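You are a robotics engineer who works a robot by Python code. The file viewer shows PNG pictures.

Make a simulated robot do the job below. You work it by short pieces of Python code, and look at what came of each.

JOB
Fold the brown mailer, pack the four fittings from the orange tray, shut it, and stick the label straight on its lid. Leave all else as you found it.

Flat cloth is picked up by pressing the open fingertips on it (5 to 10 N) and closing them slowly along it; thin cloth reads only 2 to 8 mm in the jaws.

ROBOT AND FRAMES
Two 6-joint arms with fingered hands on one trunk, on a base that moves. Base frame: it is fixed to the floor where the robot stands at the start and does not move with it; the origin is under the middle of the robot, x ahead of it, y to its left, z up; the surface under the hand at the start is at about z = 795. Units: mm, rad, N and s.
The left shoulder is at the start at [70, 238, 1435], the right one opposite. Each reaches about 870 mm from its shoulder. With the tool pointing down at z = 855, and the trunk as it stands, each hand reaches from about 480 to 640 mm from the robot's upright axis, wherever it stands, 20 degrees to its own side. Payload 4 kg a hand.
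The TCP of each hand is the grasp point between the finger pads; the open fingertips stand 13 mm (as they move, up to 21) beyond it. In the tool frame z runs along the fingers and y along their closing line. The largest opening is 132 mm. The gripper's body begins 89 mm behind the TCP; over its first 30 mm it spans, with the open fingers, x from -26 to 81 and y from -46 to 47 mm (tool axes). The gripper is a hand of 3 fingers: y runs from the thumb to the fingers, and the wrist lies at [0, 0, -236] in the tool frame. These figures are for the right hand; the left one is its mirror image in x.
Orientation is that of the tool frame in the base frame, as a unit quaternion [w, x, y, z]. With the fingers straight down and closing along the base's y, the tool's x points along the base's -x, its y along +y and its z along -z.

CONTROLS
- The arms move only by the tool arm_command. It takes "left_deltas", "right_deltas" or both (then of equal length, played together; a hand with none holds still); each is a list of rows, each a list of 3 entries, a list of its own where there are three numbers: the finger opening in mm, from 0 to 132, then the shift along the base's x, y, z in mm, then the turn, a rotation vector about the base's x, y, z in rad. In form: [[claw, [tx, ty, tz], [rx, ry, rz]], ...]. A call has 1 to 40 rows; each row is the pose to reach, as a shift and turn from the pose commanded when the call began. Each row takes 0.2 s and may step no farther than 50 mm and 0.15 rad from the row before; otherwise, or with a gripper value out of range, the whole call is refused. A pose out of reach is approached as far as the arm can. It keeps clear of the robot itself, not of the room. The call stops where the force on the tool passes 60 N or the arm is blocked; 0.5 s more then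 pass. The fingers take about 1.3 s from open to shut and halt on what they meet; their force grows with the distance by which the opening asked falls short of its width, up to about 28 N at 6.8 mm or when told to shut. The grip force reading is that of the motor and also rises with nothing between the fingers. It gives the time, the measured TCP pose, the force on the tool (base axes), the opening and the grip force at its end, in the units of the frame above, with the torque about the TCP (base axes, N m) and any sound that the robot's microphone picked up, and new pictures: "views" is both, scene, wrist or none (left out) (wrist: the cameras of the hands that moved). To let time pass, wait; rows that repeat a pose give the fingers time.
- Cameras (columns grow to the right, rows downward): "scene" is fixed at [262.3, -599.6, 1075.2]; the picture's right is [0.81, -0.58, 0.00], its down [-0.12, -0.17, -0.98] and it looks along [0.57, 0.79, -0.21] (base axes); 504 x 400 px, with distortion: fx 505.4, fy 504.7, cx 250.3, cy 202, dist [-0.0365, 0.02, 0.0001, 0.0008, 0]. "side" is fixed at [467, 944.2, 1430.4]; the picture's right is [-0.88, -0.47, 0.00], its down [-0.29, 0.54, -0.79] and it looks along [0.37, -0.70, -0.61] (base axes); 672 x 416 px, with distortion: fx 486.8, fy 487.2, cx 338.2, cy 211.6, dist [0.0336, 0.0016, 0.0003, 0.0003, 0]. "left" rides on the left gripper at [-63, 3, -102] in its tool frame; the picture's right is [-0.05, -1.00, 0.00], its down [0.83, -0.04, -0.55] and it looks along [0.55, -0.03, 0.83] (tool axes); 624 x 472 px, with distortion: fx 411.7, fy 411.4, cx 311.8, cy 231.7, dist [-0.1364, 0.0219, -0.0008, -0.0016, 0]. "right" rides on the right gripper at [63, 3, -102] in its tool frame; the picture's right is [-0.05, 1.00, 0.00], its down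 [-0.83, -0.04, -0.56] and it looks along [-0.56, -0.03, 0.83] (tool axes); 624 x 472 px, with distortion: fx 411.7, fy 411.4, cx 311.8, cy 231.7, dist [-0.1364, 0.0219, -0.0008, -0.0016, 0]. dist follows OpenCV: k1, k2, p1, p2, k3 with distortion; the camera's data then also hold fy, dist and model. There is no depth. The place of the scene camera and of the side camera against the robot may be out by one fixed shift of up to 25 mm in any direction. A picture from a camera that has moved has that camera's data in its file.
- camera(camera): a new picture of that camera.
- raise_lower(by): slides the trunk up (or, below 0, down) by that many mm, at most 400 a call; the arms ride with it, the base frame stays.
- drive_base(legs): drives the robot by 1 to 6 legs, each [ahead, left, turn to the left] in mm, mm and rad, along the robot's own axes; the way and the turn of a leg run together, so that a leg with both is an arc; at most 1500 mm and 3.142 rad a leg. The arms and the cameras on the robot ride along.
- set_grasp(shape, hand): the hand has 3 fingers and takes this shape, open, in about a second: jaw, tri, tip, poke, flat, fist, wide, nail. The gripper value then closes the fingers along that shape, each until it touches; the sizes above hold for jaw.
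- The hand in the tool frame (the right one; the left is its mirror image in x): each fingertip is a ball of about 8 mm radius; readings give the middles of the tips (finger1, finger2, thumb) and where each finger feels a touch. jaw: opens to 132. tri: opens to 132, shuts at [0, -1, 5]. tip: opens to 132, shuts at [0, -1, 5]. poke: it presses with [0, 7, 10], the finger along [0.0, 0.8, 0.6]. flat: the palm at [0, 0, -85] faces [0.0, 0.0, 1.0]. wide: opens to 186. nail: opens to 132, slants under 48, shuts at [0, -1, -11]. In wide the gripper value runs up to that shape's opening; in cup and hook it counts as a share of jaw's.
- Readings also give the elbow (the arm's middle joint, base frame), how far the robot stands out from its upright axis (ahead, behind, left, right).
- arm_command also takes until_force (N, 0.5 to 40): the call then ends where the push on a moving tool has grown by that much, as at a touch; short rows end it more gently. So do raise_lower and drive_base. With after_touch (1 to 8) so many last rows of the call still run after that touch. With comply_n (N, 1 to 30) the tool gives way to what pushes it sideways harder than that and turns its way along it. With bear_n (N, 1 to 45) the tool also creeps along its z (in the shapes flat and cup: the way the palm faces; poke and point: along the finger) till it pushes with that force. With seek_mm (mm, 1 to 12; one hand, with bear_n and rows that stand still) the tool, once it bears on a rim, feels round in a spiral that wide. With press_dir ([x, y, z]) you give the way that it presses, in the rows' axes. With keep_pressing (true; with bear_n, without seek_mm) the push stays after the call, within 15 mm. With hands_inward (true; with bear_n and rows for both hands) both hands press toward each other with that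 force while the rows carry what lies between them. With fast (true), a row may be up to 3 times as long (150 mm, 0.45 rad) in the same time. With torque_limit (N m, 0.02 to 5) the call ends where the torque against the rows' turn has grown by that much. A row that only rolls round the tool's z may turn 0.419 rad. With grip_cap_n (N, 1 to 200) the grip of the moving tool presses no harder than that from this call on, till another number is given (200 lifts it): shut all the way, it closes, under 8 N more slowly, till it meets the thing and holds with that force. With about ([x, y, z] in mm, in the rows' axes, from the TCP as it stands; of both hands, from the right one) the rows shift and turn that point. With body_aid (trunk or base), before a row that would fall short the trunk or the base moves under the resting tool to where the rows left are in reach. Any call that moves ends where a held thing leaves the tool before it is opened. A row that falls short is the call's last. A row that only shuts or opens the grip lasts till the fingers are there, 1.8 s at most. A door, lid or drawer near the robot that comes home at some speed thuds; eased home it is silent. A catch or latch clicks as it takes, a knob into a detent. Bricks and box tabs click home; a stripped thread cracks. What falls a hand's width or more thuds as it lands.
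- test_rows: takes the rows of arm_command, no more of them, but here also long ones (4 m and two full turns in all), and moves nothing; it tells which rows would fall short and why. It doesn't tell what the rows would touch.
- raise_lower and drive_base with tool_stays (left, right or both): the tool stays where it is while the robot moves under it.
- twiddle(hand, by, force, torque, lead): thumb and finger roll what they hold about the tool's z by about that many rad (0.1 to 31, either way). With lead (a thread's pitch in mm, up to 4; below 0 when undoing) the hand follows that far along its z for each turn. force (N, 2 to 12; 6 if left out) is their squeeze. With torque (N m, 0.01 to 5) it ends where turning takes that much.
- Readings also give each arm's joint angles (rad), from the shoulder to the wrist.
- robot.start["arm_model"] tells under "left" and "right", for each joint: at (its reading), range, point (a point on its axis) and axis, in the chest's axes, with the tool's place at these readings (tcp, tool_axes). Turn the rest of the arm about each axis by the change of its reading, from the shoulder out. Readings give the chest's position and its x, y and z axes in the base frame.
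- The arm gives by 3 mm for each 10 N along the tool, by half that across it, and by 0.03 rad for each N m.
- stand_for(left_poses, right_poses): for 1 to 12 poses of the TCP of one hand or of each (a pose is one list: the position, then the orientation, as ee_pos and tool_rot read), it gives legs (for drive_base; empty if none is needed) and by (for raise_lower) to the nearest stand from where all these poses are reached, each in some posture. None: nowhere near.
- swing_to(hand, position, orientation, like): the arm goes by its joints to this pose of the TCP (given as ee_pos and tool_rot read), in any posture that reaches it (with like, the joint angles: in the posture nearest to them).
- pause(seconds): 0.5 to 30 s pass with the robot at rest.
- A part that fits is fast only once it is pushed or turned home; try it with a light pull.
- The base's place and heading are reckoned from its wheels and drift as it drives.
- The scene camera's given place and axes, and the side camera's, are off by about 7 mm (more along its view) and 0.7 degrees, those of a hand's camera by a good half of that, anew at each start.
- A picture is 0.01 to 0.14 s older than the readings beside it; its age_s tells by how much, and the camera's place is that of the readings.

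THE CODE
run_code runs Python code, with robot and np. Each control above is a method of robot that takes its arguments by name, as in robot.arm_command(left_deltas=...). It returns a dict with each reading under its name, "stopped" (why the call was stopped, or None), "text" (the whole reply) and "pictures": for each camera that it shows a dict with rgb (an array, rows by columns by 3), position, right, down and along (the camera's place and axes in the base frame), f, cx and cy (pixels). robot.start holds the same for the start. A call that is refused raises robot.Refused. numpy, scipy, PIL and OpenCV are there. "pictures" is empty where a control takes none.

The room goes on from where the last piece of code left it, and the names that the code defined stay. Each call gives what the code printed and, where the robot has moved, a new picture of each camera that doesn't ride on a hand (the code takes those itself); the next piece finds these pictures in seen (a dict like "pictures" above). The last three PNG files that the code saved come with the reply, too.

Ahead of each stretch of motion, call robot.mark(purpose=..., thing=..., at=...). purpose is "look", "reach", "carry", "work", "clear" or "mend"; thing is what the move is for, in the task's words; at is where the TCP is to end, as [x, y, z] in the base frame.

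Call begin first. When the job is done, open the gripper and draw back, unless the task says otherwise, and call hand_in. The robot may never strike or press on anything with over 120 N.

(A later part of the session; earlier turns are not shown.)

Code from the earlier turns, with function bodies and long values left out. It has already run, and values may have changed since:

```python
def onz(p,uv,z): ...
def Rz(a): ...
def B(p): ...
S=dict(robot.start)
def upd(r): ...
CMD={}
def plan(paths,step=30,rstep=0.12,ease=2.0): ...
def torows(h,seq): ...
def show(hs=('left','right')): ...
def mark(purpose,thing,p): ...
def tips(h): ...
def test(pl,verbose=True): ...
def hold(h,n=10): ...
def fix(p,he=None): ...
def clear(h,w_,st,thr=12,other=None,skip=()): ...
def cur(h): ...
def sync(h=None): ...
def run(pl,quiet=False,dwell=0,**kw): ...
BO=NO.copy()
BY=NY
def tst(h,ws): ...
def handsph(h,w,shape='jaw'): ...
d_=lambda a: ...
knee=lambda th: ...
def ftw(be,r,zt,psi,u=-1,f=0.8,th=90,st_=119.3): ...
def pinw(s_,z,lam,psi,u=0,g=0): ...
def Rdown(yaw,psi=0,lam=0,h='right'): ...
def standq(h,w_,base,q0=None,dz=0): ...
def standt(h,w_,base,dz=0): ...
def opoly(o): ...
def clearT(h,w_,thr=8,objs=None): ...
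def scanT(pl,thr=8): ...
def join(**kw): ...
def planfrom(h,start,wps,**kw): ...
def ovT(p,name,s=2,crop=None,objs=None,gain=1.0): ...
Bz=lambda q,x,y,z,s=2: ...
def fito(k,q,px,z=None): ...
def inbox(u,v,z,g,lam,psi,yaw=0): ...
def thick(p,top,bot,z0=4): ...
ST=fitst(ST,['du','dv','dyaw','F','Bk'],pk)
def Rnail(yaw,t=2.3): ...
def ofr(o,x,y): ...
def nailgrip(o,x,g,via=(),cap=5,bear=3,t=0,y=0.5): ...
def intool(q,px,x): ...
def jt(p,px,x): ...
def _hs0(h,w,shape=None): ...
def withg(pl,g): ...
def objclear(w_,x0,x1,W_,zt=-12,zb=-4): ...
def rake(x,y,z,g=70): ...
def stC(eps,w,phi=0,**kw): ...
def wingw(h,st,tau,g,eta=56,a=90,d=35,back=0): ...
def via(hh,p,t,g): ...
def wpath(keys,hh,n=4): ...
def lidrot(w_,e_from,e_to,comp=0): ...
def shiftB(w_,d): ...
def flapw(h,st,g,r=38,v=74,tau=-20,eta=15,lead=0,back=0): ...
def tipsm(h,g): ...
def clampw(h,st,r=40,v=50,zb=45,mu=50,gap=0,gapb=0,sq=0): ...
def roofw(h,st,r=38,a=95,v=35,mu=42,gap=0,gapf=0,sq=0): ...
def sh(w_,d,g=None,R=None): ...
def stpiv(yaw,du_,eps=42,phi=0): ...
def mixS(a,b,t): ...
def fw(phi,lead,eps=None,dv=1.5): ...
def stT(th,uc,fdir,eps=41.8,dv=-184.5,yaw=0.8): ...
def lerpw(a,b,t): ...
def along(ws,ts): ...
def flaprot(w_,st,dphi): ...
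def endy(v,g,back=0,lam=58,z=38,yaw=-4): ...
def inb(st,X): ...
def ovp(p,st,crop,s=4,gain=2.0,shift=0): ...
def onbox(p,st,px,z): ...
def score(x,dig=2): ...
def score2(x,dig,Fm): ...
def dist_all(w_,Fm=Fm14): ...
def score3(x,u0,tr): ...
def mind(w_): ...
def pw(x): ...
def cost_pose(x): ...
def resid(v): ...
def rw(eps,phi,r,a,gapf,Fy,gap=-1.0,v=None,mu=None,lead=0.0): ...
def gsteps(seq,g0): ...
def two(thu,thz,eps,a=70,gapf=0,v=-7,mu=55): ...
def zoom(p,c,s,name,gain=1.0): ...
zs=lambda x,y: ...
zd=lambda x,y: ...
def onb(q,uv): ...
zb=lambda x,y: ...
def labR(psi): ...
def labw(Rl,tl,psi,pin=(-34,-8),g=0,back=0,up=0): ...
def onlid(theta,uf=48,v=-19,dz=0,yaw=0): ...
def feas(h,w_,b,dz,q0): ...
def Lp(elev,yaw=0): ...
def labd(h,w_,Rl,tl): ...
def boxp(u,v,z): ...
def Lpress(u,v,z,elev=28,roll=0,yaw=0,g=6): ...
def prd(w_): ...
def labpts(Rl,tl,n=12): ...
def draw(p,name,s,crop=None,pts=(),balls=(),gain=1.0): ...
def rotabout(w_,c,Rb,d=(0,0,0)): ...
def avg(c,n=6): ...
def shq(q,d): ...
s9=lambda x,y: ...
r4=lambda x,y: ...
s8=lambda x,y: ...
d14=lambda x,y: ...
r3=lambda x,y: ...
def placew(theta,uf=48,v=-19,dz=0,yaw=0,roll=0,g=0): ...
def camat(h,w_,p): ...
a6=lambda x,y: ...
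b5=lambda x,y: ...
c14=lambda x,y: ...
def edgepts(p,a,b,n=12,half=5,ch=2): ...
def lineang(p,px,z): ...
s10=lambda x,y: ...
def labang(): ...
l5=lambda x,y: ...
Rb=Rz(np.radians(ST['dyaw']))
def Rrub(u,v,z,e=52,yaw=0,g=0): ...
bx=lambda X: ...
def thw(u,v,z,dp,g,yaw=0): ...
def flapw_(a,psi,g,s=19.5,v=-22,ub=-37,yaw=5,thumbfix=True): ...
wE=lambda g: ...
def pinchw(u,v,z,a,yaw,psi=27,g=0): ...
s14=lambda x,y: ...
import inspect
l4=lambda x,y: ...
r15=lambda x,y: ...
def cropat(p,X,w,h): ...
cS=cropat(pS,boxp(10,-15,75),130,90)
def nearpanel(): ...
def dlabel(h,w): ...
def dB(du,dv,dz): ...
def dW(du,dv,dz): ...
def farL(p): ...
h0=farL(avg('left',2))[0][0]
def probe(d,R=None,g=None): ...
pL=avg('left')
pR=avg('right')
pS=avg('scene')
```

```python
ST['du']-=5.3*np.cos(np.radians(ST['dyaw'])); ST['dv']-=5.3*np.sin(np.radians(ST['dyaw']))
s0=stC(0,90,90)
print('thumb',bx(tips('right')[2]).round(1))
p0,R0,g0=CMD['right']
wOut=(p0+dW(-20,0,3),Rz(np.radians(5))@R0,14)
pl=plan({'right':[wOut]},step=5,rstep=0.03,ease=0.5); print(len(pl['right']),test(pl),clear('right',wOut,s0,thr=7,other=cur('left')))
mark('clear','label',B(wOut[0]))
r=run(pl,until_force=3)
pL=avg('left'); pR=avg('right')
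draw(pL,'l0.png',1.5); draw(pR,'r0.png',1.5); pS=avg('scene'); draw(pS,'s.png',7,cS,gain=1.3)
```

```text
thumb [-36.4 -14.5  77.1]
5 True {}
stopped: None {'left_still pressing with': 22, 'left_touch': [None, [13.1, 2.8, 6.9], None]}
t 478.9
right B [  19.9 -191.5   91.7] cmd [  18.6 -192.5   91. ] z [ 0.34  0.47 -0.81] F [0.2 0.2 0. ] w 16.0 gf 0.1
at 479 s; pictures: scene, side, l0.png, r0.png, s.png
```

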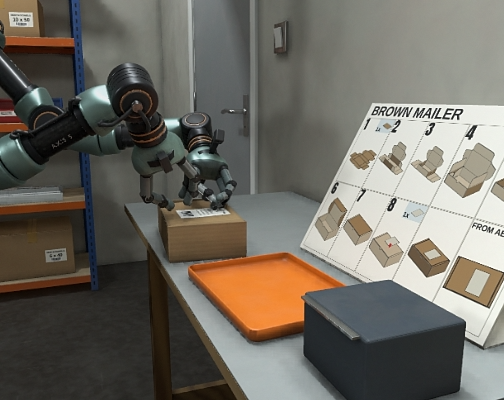

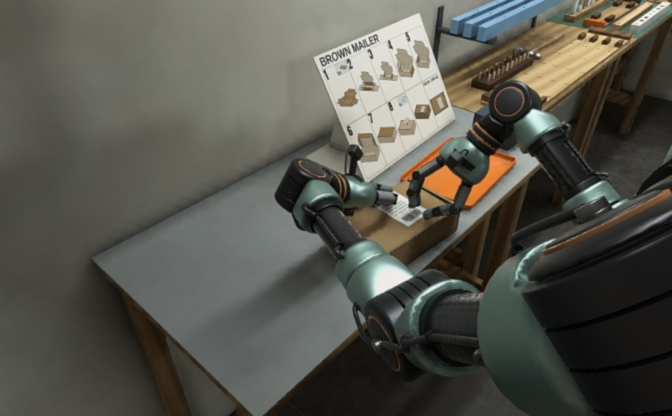

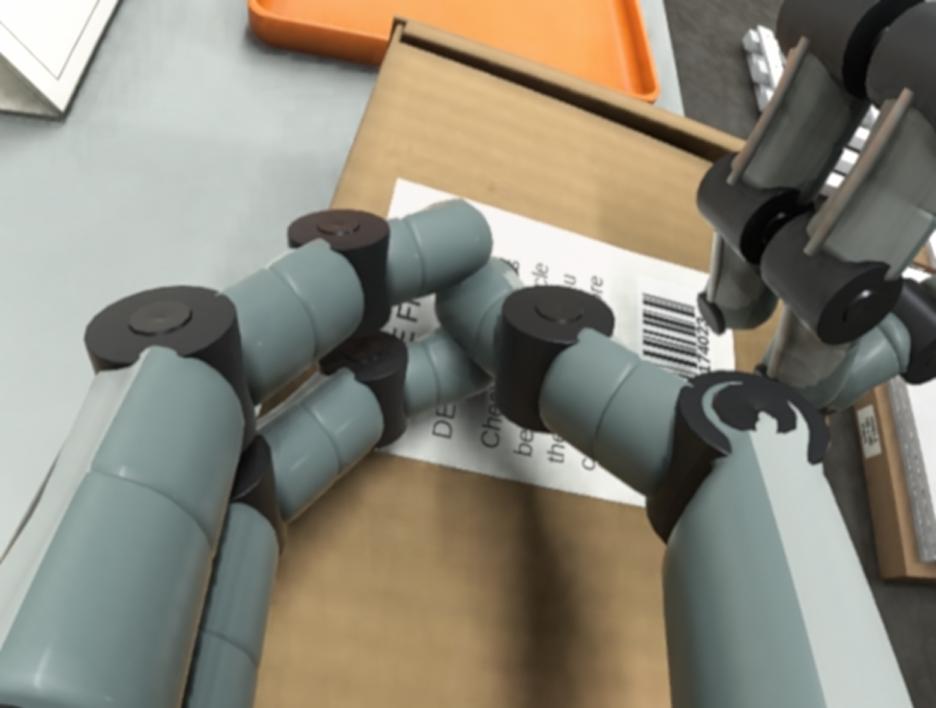

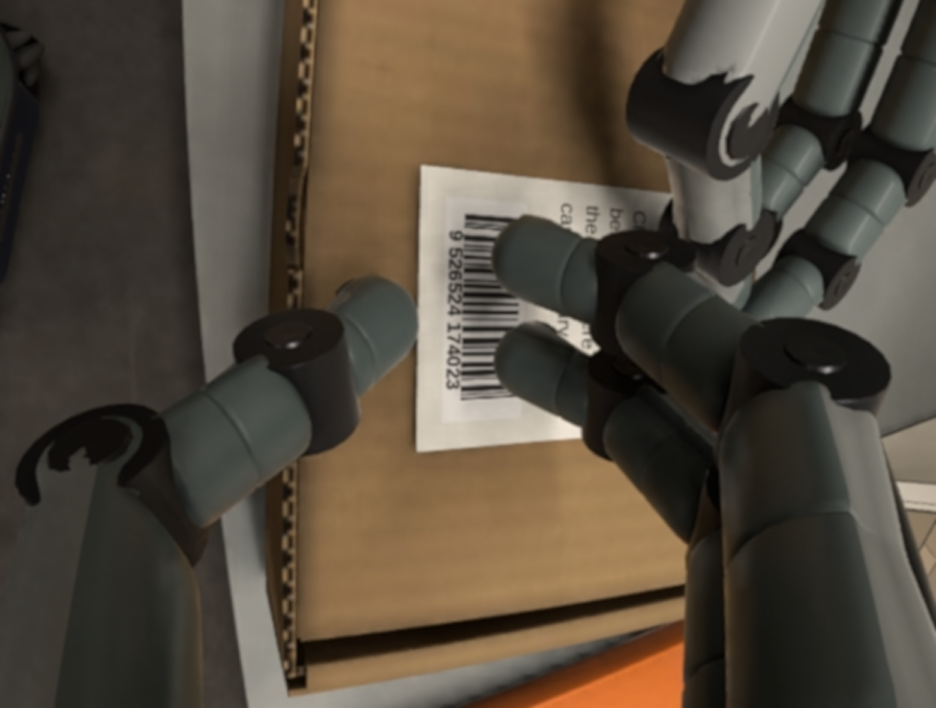

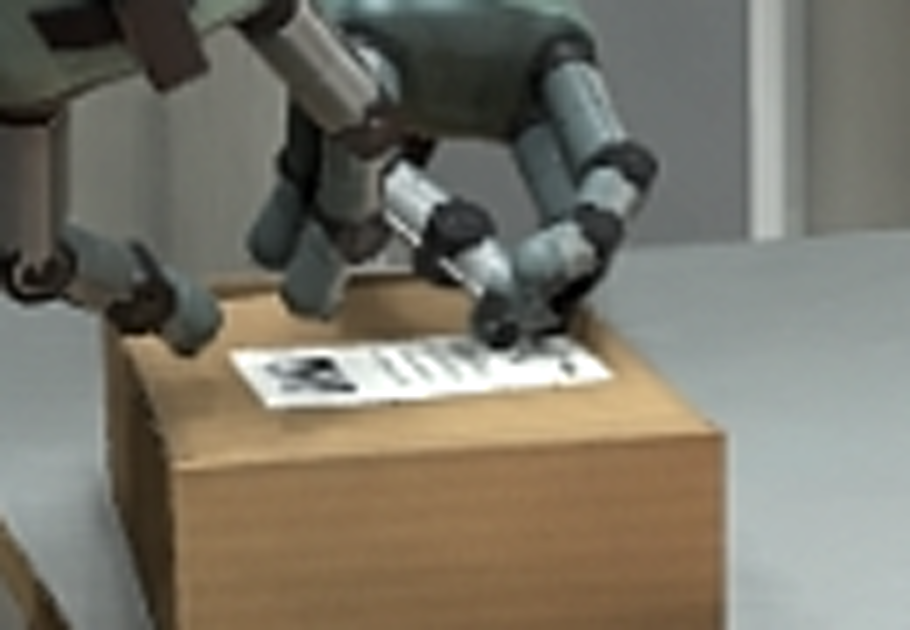

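```python
for nm,px in dict(NL=r15(421,164),NR=r15(416,451)).items():
    print(nm,bx(B(onz(fix(pR),px,BO[2]+62.7))).round(1))
print('near edge',lineang(pR,edgepts(pR,r15(420.7,175),r15(419,270),10,3),62.7),lineang(pR,edgepts(pR,r15(417.5,365),r15(416,443),10,3),62.7))
print('near edge all',lineang(pR,np.vstack([edgepts(pR,r15(420.7,175),r15(419,270),10,3),edgepts(pR,r15(417.5,365),r15(416,443),10,3)]),62.7))
print('lid right edge',[bx(B(onz(fix(pR),r15(*p_),BO[2]+63))).round(1) for p_ in [(303,641),(680,586)]])
print('lid front edge',[bx(B(onz(fix(pR),r15(*p_),BO[2]+62))).round(1) for p_ in [(318,10),(298,630)]])
wHold=Lpress(22,69,73.3,28,-14,0,14)
o,nm=handsph('right',0)
w=Rrub(0,0,76); X=np.array([bx(B(x)) for x in o[:,:3]@w[1].T+w[0]]); low=X[:,2]-o[:,3]
for i in np.argsort(low)[:7]: print(nm[i],X[i].round(1),o[i,3],round(low[i],1))
for u in (-35,5,43):
    for v in (16,-36):
        w=Rrub(u,v,76.5); print(u,v,clear('right',w,s0,thr=3,other=wHold))
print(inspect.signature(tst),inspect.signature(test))
```

```text
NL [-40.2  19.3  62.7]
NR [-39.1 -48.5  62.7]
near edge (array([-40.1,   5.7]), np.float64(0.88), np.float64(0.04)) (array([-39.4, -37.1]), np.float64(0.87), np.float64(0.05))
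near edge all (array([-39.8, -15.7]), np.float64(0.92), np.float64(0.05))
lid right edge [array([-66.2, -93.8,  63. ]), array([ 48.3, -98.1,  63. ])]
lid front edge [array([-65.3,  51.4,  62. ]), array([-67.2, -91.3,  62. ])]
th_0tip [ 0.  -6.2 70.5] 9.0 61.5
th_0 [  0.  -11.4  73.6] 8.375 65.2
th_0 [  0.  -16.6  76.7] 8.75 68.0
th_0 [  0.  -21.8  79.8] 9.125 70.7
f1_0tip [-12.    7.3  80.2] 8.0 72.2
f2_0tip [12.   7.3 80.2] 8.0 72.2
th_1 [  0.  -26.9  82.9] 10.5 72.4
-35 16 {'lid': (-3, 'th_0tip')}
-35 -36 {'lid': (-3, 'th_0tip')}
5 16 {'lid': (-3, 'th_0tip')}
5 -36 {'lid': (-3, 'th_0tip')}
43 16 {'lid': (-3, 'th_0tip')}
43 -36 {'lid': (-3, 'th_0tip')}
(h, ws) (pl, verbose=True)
at 479 s; pictures: none, as the robot has not moved
```

```python
zl=lambda u: 62.5+(u+35)*2.2/83
wR0=Rrub(-32,-34.5,zl(-32)+14.5+3.5)
pathR=[Rrub(-36,-31,93,yaw=-25,e=53,g=4),wR0]
pathL=[Lpress(31,4,84,30,-15,0,4),Lpress(23,62,84,28,-14,0,14),wHold]
pl=plan({'left':pathL,'right':pathR},step=25,rstep=0.13,ease=1.5)
print(len(pl['left']),test(pl))
for a,b in zip(pl['left'],pl['right']): print(bx(B(a[0])).round(0),bx(B(b[0])).round(0),clear('left',a,s0,thr=4),clear('right',b,s0,thr=6,other=a))
lanes=[-32,-17,-2,13,28,43]
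pts=[]
for i,u in enumerate(lanes):
    vs=(-34.5,17) if i%2==0 else (17,-34.5)
    pts+=[(u,vs[0]),(u,vs[1])]
print(tst('right',pathR+[Rrub(u,v,zl(u)+14.5) for u,v in pts]))
for u,v in pts[1::2]+pts[2::2]: print(u,v,clear('right',Rrub(u,v,zl(u)+14.5),s0,thr=0,other=wHold))
```

```text
12 True
[31. -6. 84.] [-42. -18.  92.] {'lid': (-4, 'f2_0tip')} {}
[27. -3. 93.] [-42. -20.  94.] {} {}
[24.  0. 99.] [-41. -23.  94.] {} {}
[22.  6. 99.] [-40. -25.  95.] {} {}
[20. 14. 99.] [-39. -27.  96.] {} {}
[ 18.  24. 100.] [-38. -29.  96.] {} {}
[ 16.  34. 100.] [-38. -31.  96.] {} {}
[ 14.  44. 100.] [-37. -33.  96.] {} {}
[ 12.  53. 100.] [-36. -34.  94.] {} {}
[ 11.  60. 100.] [-34. -36.  90.] {} {}
[10. 64. 92.] [-32. -36.  85.] {'lid': (3, 'f2_0tip')} {'lid': (2, 'th_0tip')}
[10. 66. 89.] [-32. -37.  83.] {'lid': (0, 'f2_0tip')} {'lid': (1, 'th_0tip')}
ok
-32 17 {'lid': (-3, 'th_0tip')}
-17 -34.5 {'lid': (-2, 'th_0tip')}
-2 17 {'lid': (-2, 'th_0tip')}
13 -34.5 {'lid': (-2, 'th_0tip')}
28 17 {'lid': (-1, 'th_0tip')}
43 -34.5 {'lid': (-1, 'th_0tip')}
-17 17 {'lid': (-2, 'th_0tip')}
-2 -34.5 {'lid': (-2, 'th_0tip')}
13 17 {'lid': (-2, 'th_0tip')}
28 -34.5 {'lid': (-1, 'th_0tip')}
43 17 {'lid': (-1, 'th_0tip')}
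at 479 s; pictures: scene, side
```

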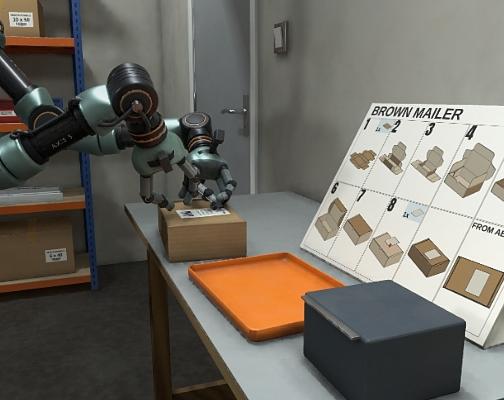

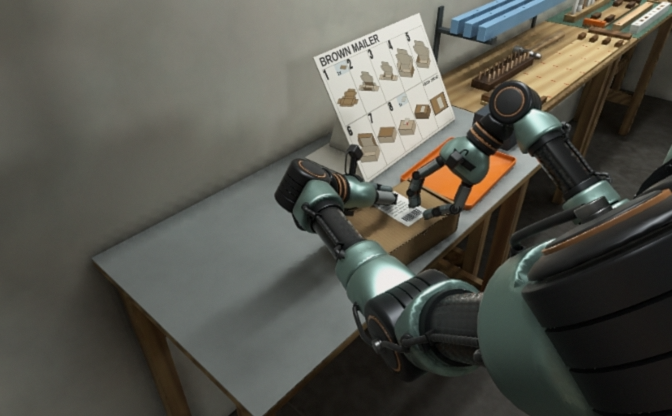

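```python
pl0,Rl0,gl0=CMD['left']
pathL=[(pl0+np.array([0,0,13.]),Rl0,4),Lpress(30,25,85,29,-14,0,10),Lpress(23,62,83,28,-14,0,14),wHold]
pl=plan({'left':pathL,'right':pathR},step=25,rstep=0.13,ease=1.5)
print(len(pl['left']),[bx(B(a[0])).round(0).tolist() for a in pl['left'][:3]])
mark('reach','label',B(wR0[0]))
r=run(pl)
mark('work','brown mailer',B(wHold[0]))
r=hold('left',12)
pL=avg('left'); pR=avg('right')
draw(pL,'l0.png',1.5); draw(pR,'r0.png',1.5); pS=avg('scene'); draw(pS,'s.png',7,cS,gain=1.3)
print('R tips',[bx(t).round(1) for t in tips('right')])
```

```text
12 [[33.0, -6.0, 84.0], [33.0, -6.0, 93.0], [31.0, -3.0, 96.0]]
stopped: None {'left_touch': [None, [16.7, 15.1, 11.7], None]}
t 482.5
left B [  75.7 -113.3   87.2] cmd [  76.6 -111.5   89.1] z [-0.03 -0.88 -0.47] F [ 1.5 -4.4 13. ] w 13.2 gf 0.1
right B [  29.3 -213.2   81.2] cmd [  29.8 -212.1   83.3] z [ 0.03  0.61 -0.79] F [-0.7 -0.2  0. ] w 0.0 gf 1.5
{'left_mean force': [-1.29, -3.24, 12.65], 'left_still pressing with': 12, 'left_touch': [None, [15.8, 14.1, 12.9], None], 'right_mean force': [0.07, -0.39, 0.12]} None
left B [  75.3 -113.1   87.4] cmd [  75.4 -113.2   85.3] z [-0.03 -0.88 -0.47] F [-1.2 -2.4 12.5] w 13.2 gf 0.1
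R tips [array([-44.8, -30.6,  80.3]), array([-21.4, -29.6,  81.5]), array([-32.6, -39.4,  75.2])]
at 487 s; pictures: scene, side, l0.png, r0.png, s.png
```

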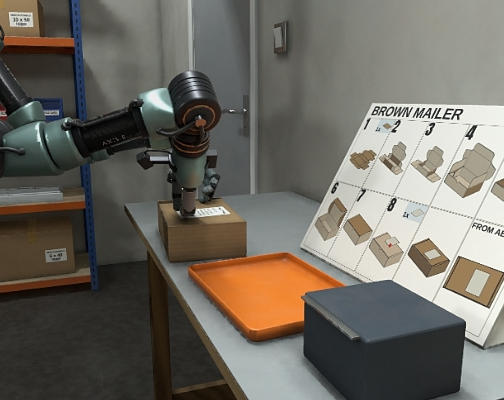

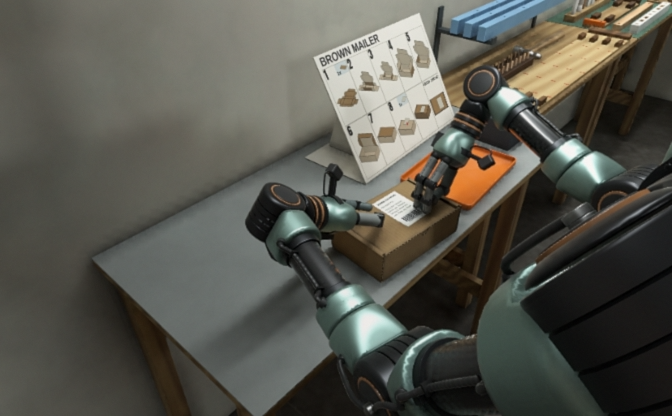

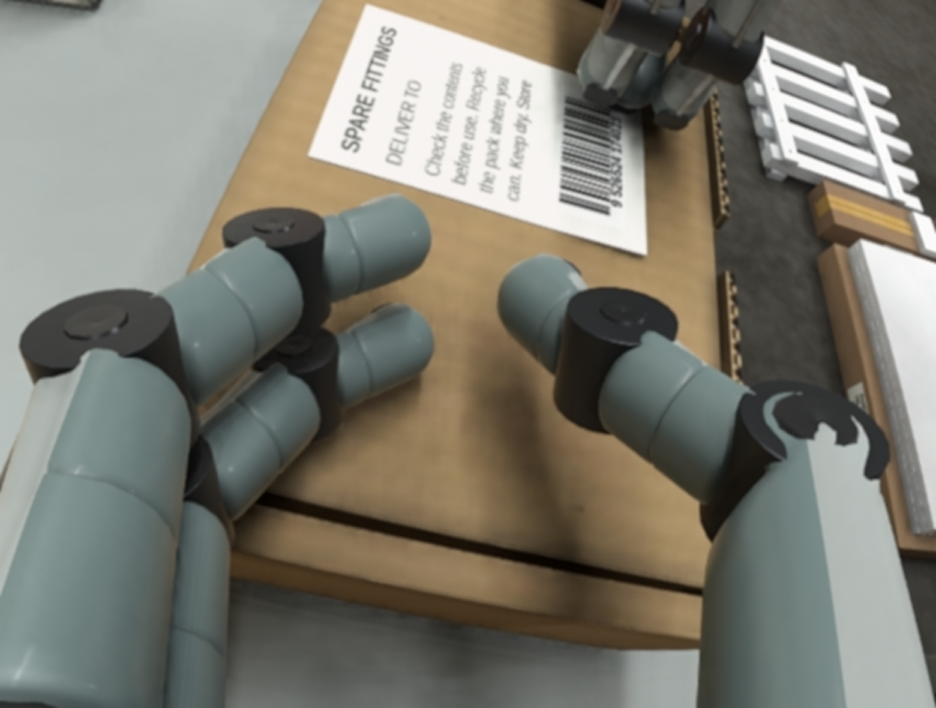

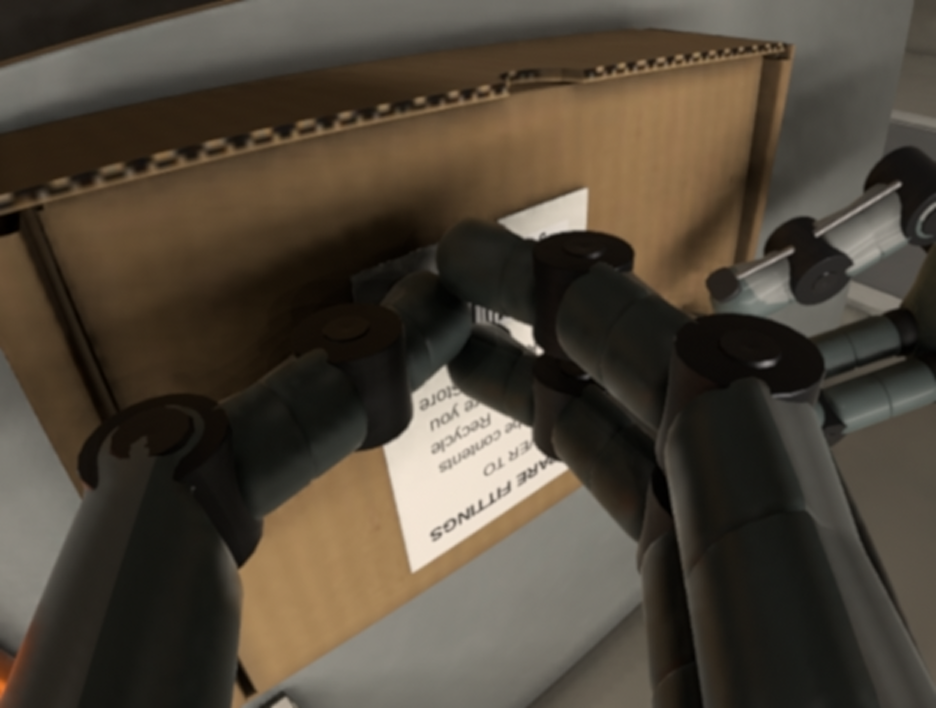

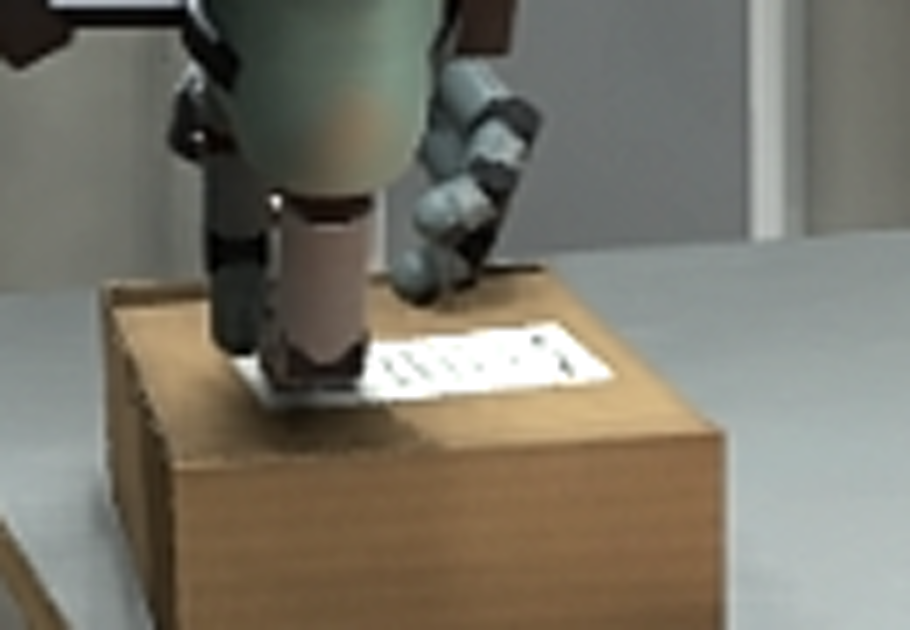

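```python
def rubrows(pts,step=11):
    # rows at constant speed through (u,v) points, heights following the lid from the present command
    p0,R0,g0=CMD['right']; P=np.array(pts,float); u0,v0=P[0]; out=[]
    for a,b in zip(P[:-1],P[1:]):
        n=max(1,int(round(np.linalg.norm(b-a)/step)))
        for k in range(1,n+1):
            q=a+(b-a)*k/n; out.append((p0+dW(q[0]-u0,q[1]-v0,zl(q[0])-zl(u0)),R0,0))
    return out
p0,R0,g0=CMD['right']
rows=[(p0,R0,0)]*3+rubrows([(-32,-34.5),(-32,17)],9)
mark('work','label',B(rows[-1][0]))
r=run({'right':rows},bear_n=8,press_dir=[0,0,-1],grip_cap_n=15)
show(['left']); print('R tips',[bx(t).round(1) for t in tips('right')])
pL=avg('left'); pR=avg('right')
draw(pL,'l0.png',1.5); draw(pR,'r0.png',1.5); pS=avg('scene'); draw(pS,'s.png',7,cS,gain=1.3)
```

```text
stopped: None {'left_still pressing with': 12, 'left_touch': [None, [15.9, 14.6, 13.8], None]}
t 489.6
right B [  32.3 -162.2   73.1] cmd [  31.7 -161.7   81.2] z [ 0.03  0.61 -0.79] F [-0.3 -1.5  7.7] w 0.0 gf 15.3
left B [  73.1 -113.3   87.4] cmd [  73.7 -113.5   85.2] z [-0.04 -0.88 -0.47] F [-3.7 -2.  12.5] w 13.6 gf 0.0
R tips [array([-43.6,  20.3,  71.3]), array([-19. ,  19.3,  71.4]), array([-31.4,  13.4,  70.8])]
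at 490 s; pictures: scene, side, l0.png, r0.png, s.png
```

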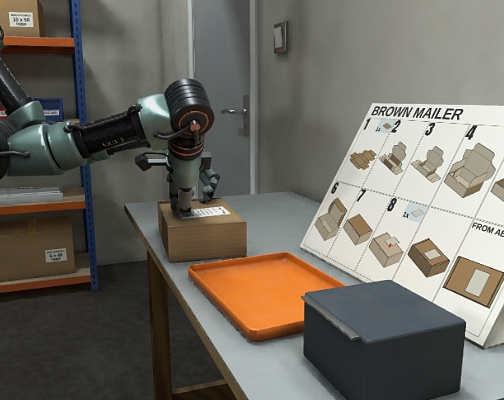

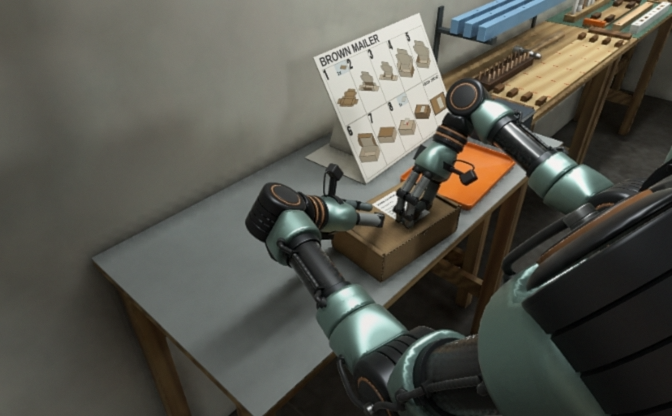

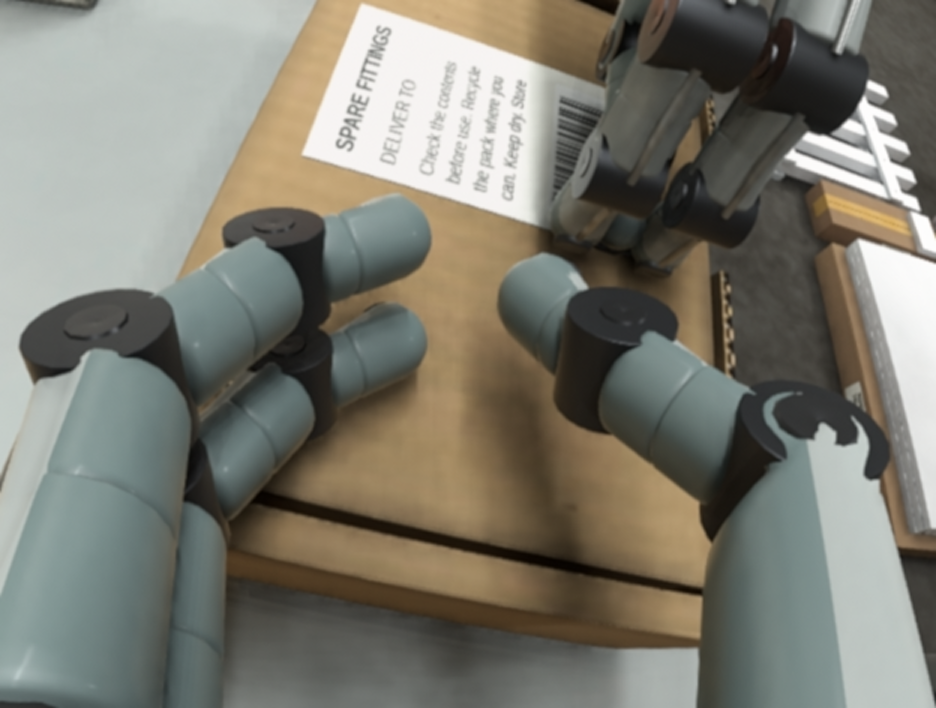

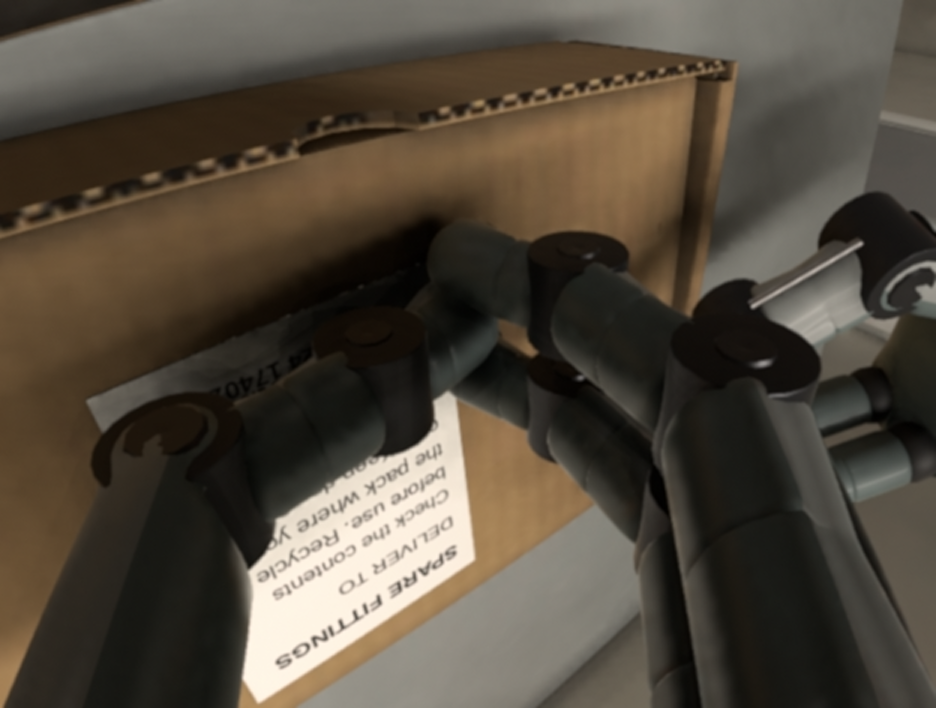

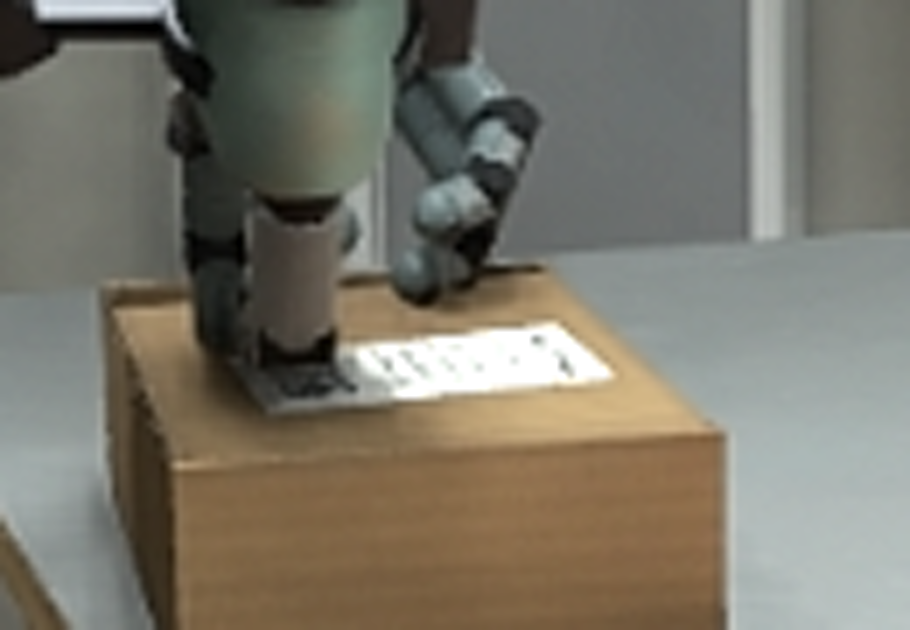

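```python
print('cmd',bx(B(CMD['right'][0])).round(1),'meas',bx(B(np.array(S['right_ee_pos']))).round(1))
pts=[(-32,17),(-25,9),(-25,-40),(-9,-40),(-9,10),(7,10),(7,-40),(23,-40),(23,10),(38,10),(38,-40)]
rows=rubrows(pts,11); print(len(rows))
mark('work','label',B(rows[-1][0]))
r=run({'right':rows},bear_n=12,press_dir=[0,0,-1])
show(['left']); print('R tips',[bx(t).round(1) for t in tips('right')], r.get('right_touch'))
pL=avg('left'); pR=avg('right')
draw(pL,'l0.png',1.5); draw(pR,'r0.png',1.5); pS=avg('scene'); draw(pS,'s.png',7,cS,gain=1.3)
```

```text
cmd [-31.8  14.2  71.1] meas [-31.9  13.3  73.1]
29
stopped: None {'left_still pressing with': 12, 'left_touch': [None, [17.3, 15.2, 7.2], None], 'right_touch': [[6.9, 8.7, 13.8], [-14.6, 15.4, 18.7], [1.7, 2.4, 5.4]]}
t 496.4
right B [ 100.6 -211.5   70.2] cmd [  99.7 -221.5   73. ] z [ 0.03  0.63 -0.78] F [-0.3 12.7  8.3] w 0.0 gf 9.2
left B [  76.1 -112.2   86.3] cmd [  75.9 -111.4   84.5] z [-0.03 -0.88 -0.47] F [ 1.7 -5.8 11.5] w 13.2 gf 0.0
R tips [array([ 26.1, -20.7,  71.1]), array([ 50.3, -14.1,  72.2]), array([ 38.7, -30. ,  72.7])] [[6.9, 8.7, 13.8], [-14.6, 15.4, 18.7], [1.7, 2.4, 5.4]]
at 496 s; pictures: scene, side, l0.png, r0.png, s.png
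```

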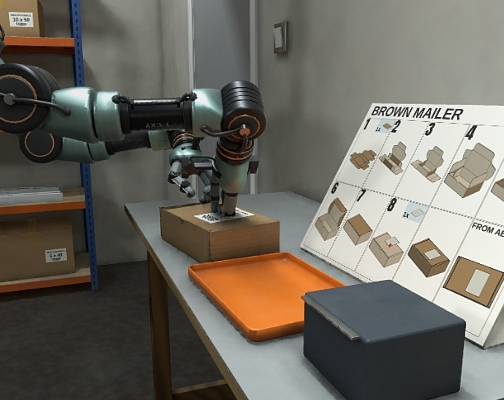

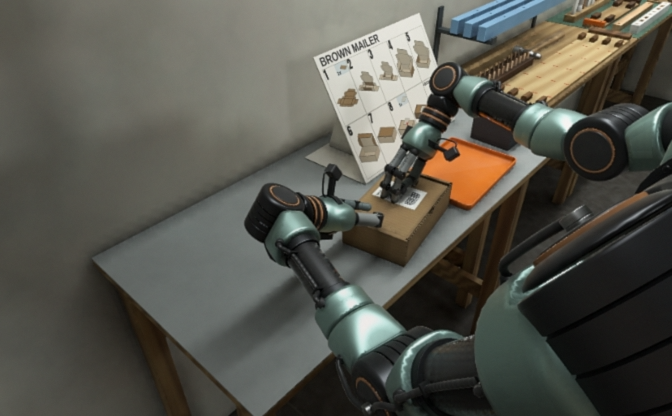

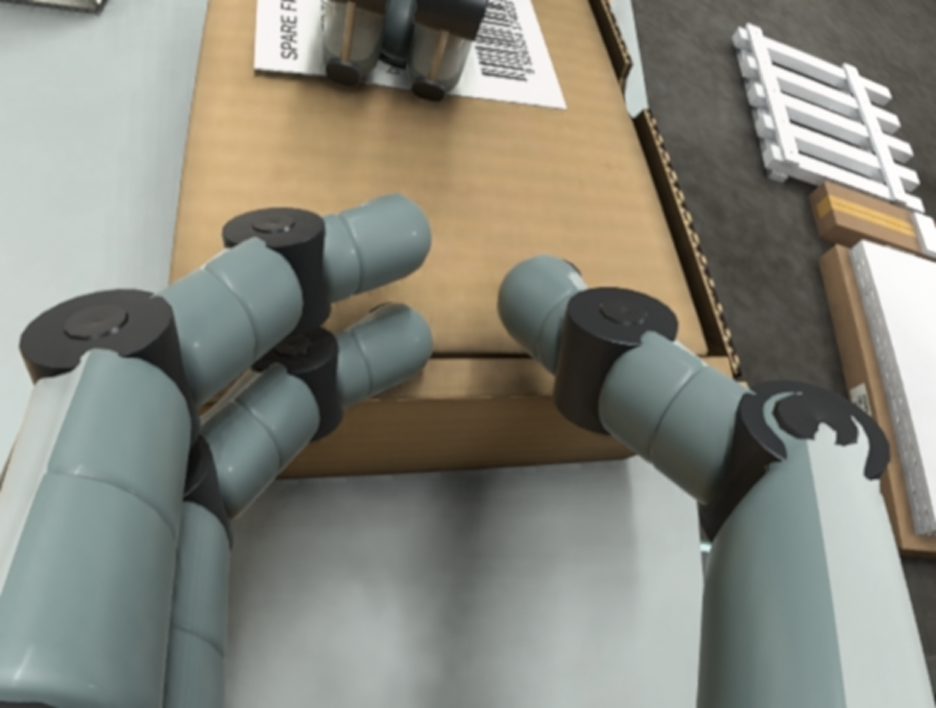

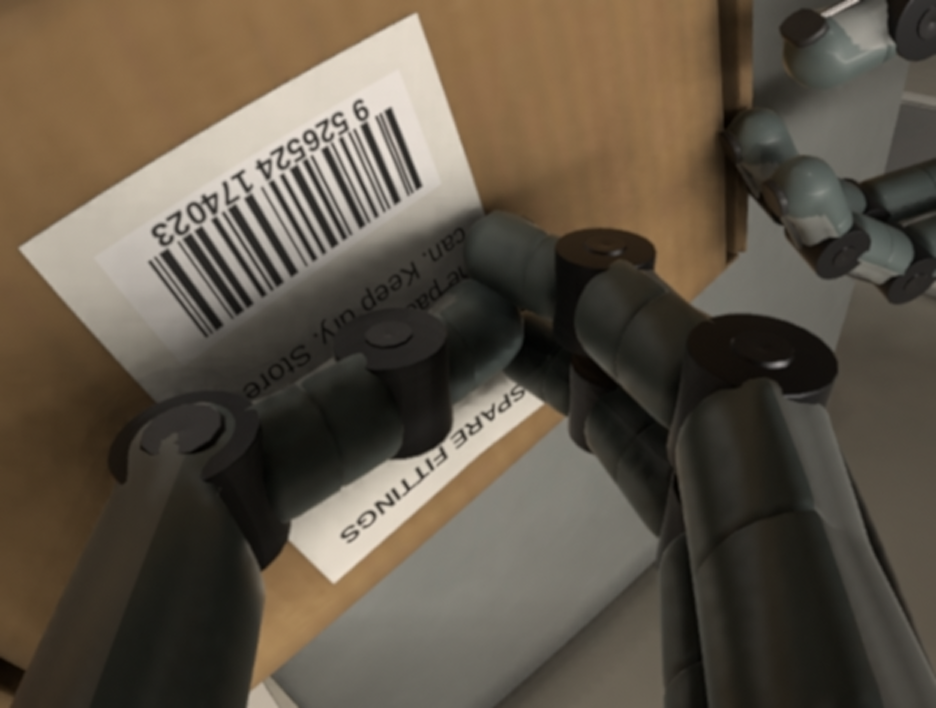

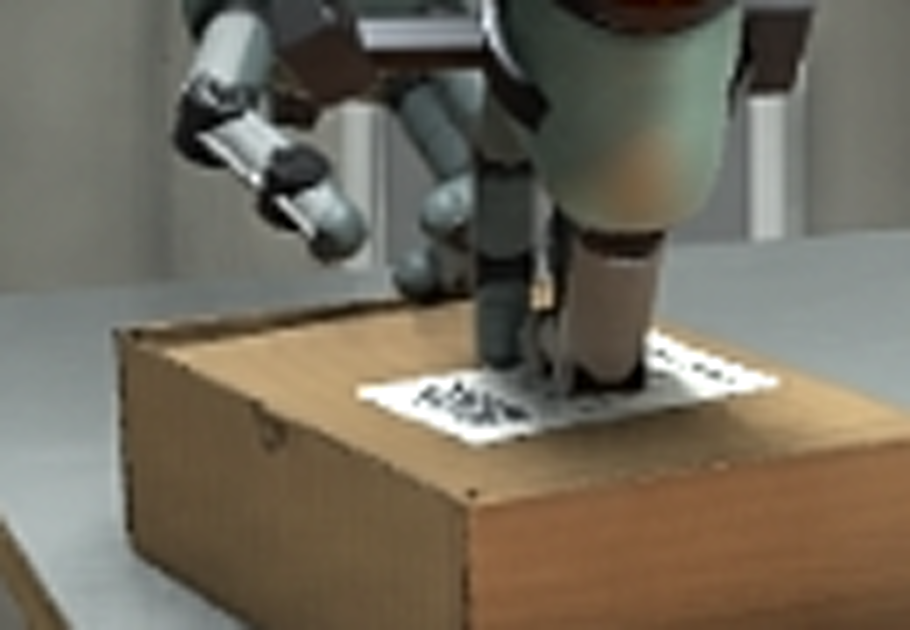

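```python
draw(pL,'l.png',4,(150,0,450,110),gain=1.1)
pS=avg('scene'); draw(pS,'s.png',4,(140,170,340,320),gain=1.2); pD=avg('side'); draw(pD,'d.png',5,(330,130,530,280),gain=1.3)
print('cmd',bx(B(CMD['right'][0])).round(1),'meas',bx(B(np.array(S['right_ee_pos']))).round(1),S['right_fingertips'])
print('hinge',lineang(pL,edgepts(pL,r15(206,10),r15(171,275),12,3),65))
print('label left',lineang(pL,edgepts(pL,r15(455,97),r15(558,106),8,3),63))
print('label near',lineang(pL,edgepts(pL,r15(531,8),r15(563,100),8,3),62.7))
print('label far',lineang(pL,edgepts(pL,r15(257,6),r15(254,64),8,3),64.7))
```

```text
cmd [ 38.8 -34.9  69.1] meas [ 38.7 -32.8  70.2] [[12.5, 10.2, 6.9], [-11.8, 15.7, 10.1], [-0.1, 3.8, -0.2]]
hinge (array([82.7, 22.2]), np.float64(15.82), np.float64(0.06))
label left (array([  5.9, -25.5]), np.float64(15.47), np.float64(0.07))
label near (array([ -5. , -56.2]), np.float64(17.54), np.float64(0.01))
label far (array([ 79.9, -20.4]), np.float64(17.45), np.float64(0.04))
at 496 s; pictures: l.png, s.png, d.png
```

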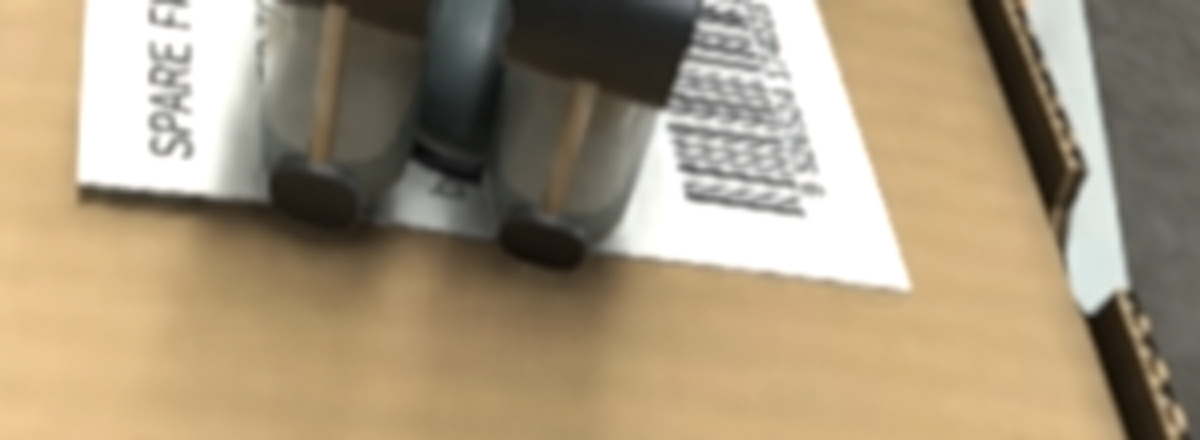

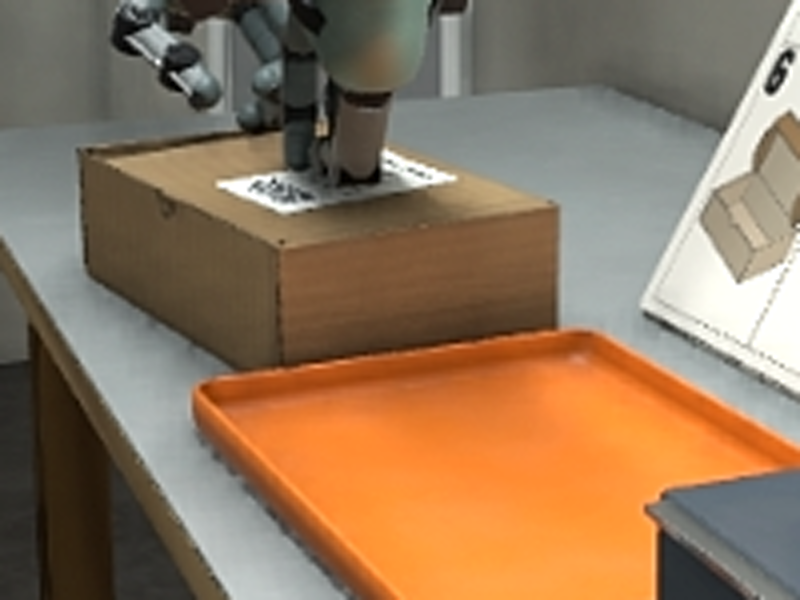

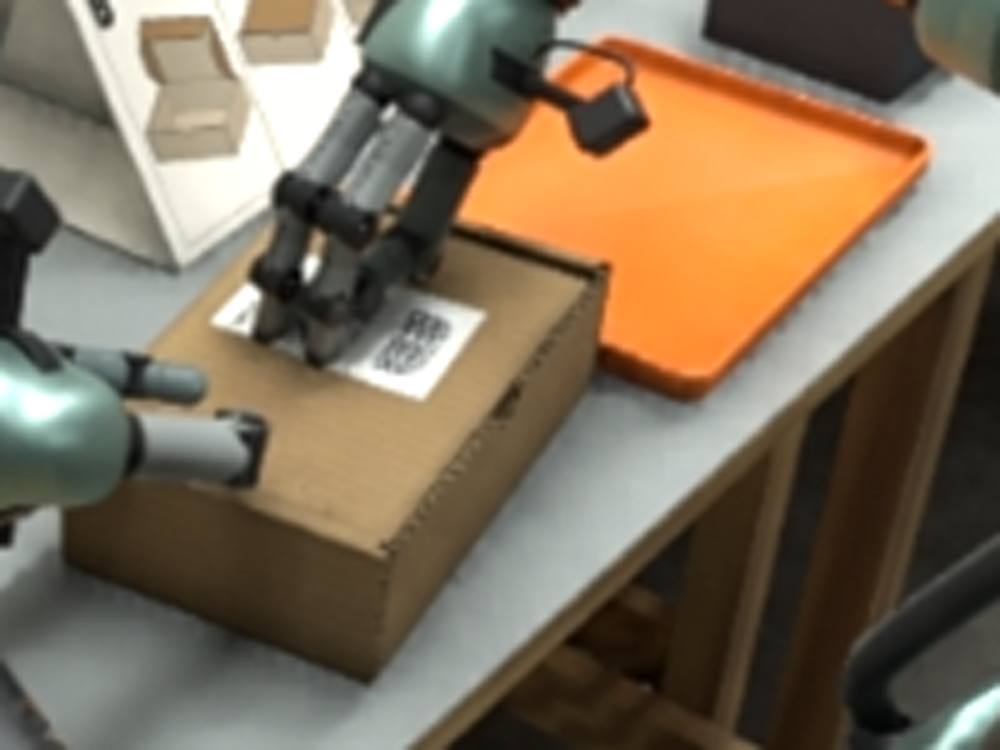

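```python
p0,R0,g0=CMD['right']
rows=[(p0+dW(*d),R0,0) for d in [(0,4,0.5),(0,9,1.5),(0,13,3),(0,15,7),(0,14,14),(2,8,20),(4,2,23)]]
mark('mend','label',B(rows[-1][0]))
r=run({'right':rows})
show(['left']); print('R tips',[bx(t).round(1) for t in tips('right')], r.get('right_touch'))
pL=avg('left'); pR=avg('right')
draw(pL,'l0.png',1.5); draw(pR,'r0.png',1.5); pS=avg('scene'); draw(pS,'s.png',7,(150,170,290,270),gain=1.1)
```

```text
stopped: None {'left_still pressing with': 12, 'left_touch': [None, [16.8, 15.7, 8.7], None], 'right_touch': [None, [-11.4, 5.7, 12.2], None]}
t 498.3
right B [ 103.6 -217.4   92.4] cmd [ 104.7 -211.8   92.1] z [ 0.03  0.62 -0.78] F [-0.3  3.   6. ] w 0.0 gf 15.1
left B [  75.7 -111.9   86.7] cmd [  75.6 -111.6   84.6] z [-0.04 -0.88 -0.47] F [ 0.6 -4.2 13. ] w 12.6 gf 0.1
R tips [array([ 29.4, -32.3,  91. ]), array([ 53.7, -29.3,  92.2]), array([ 42. , -35.7,  94.9])] [None, [-11.4, 5.7, 12.2], None]
at 502 s; pictures: scene, side, l0.png, r0.png, s.png
```

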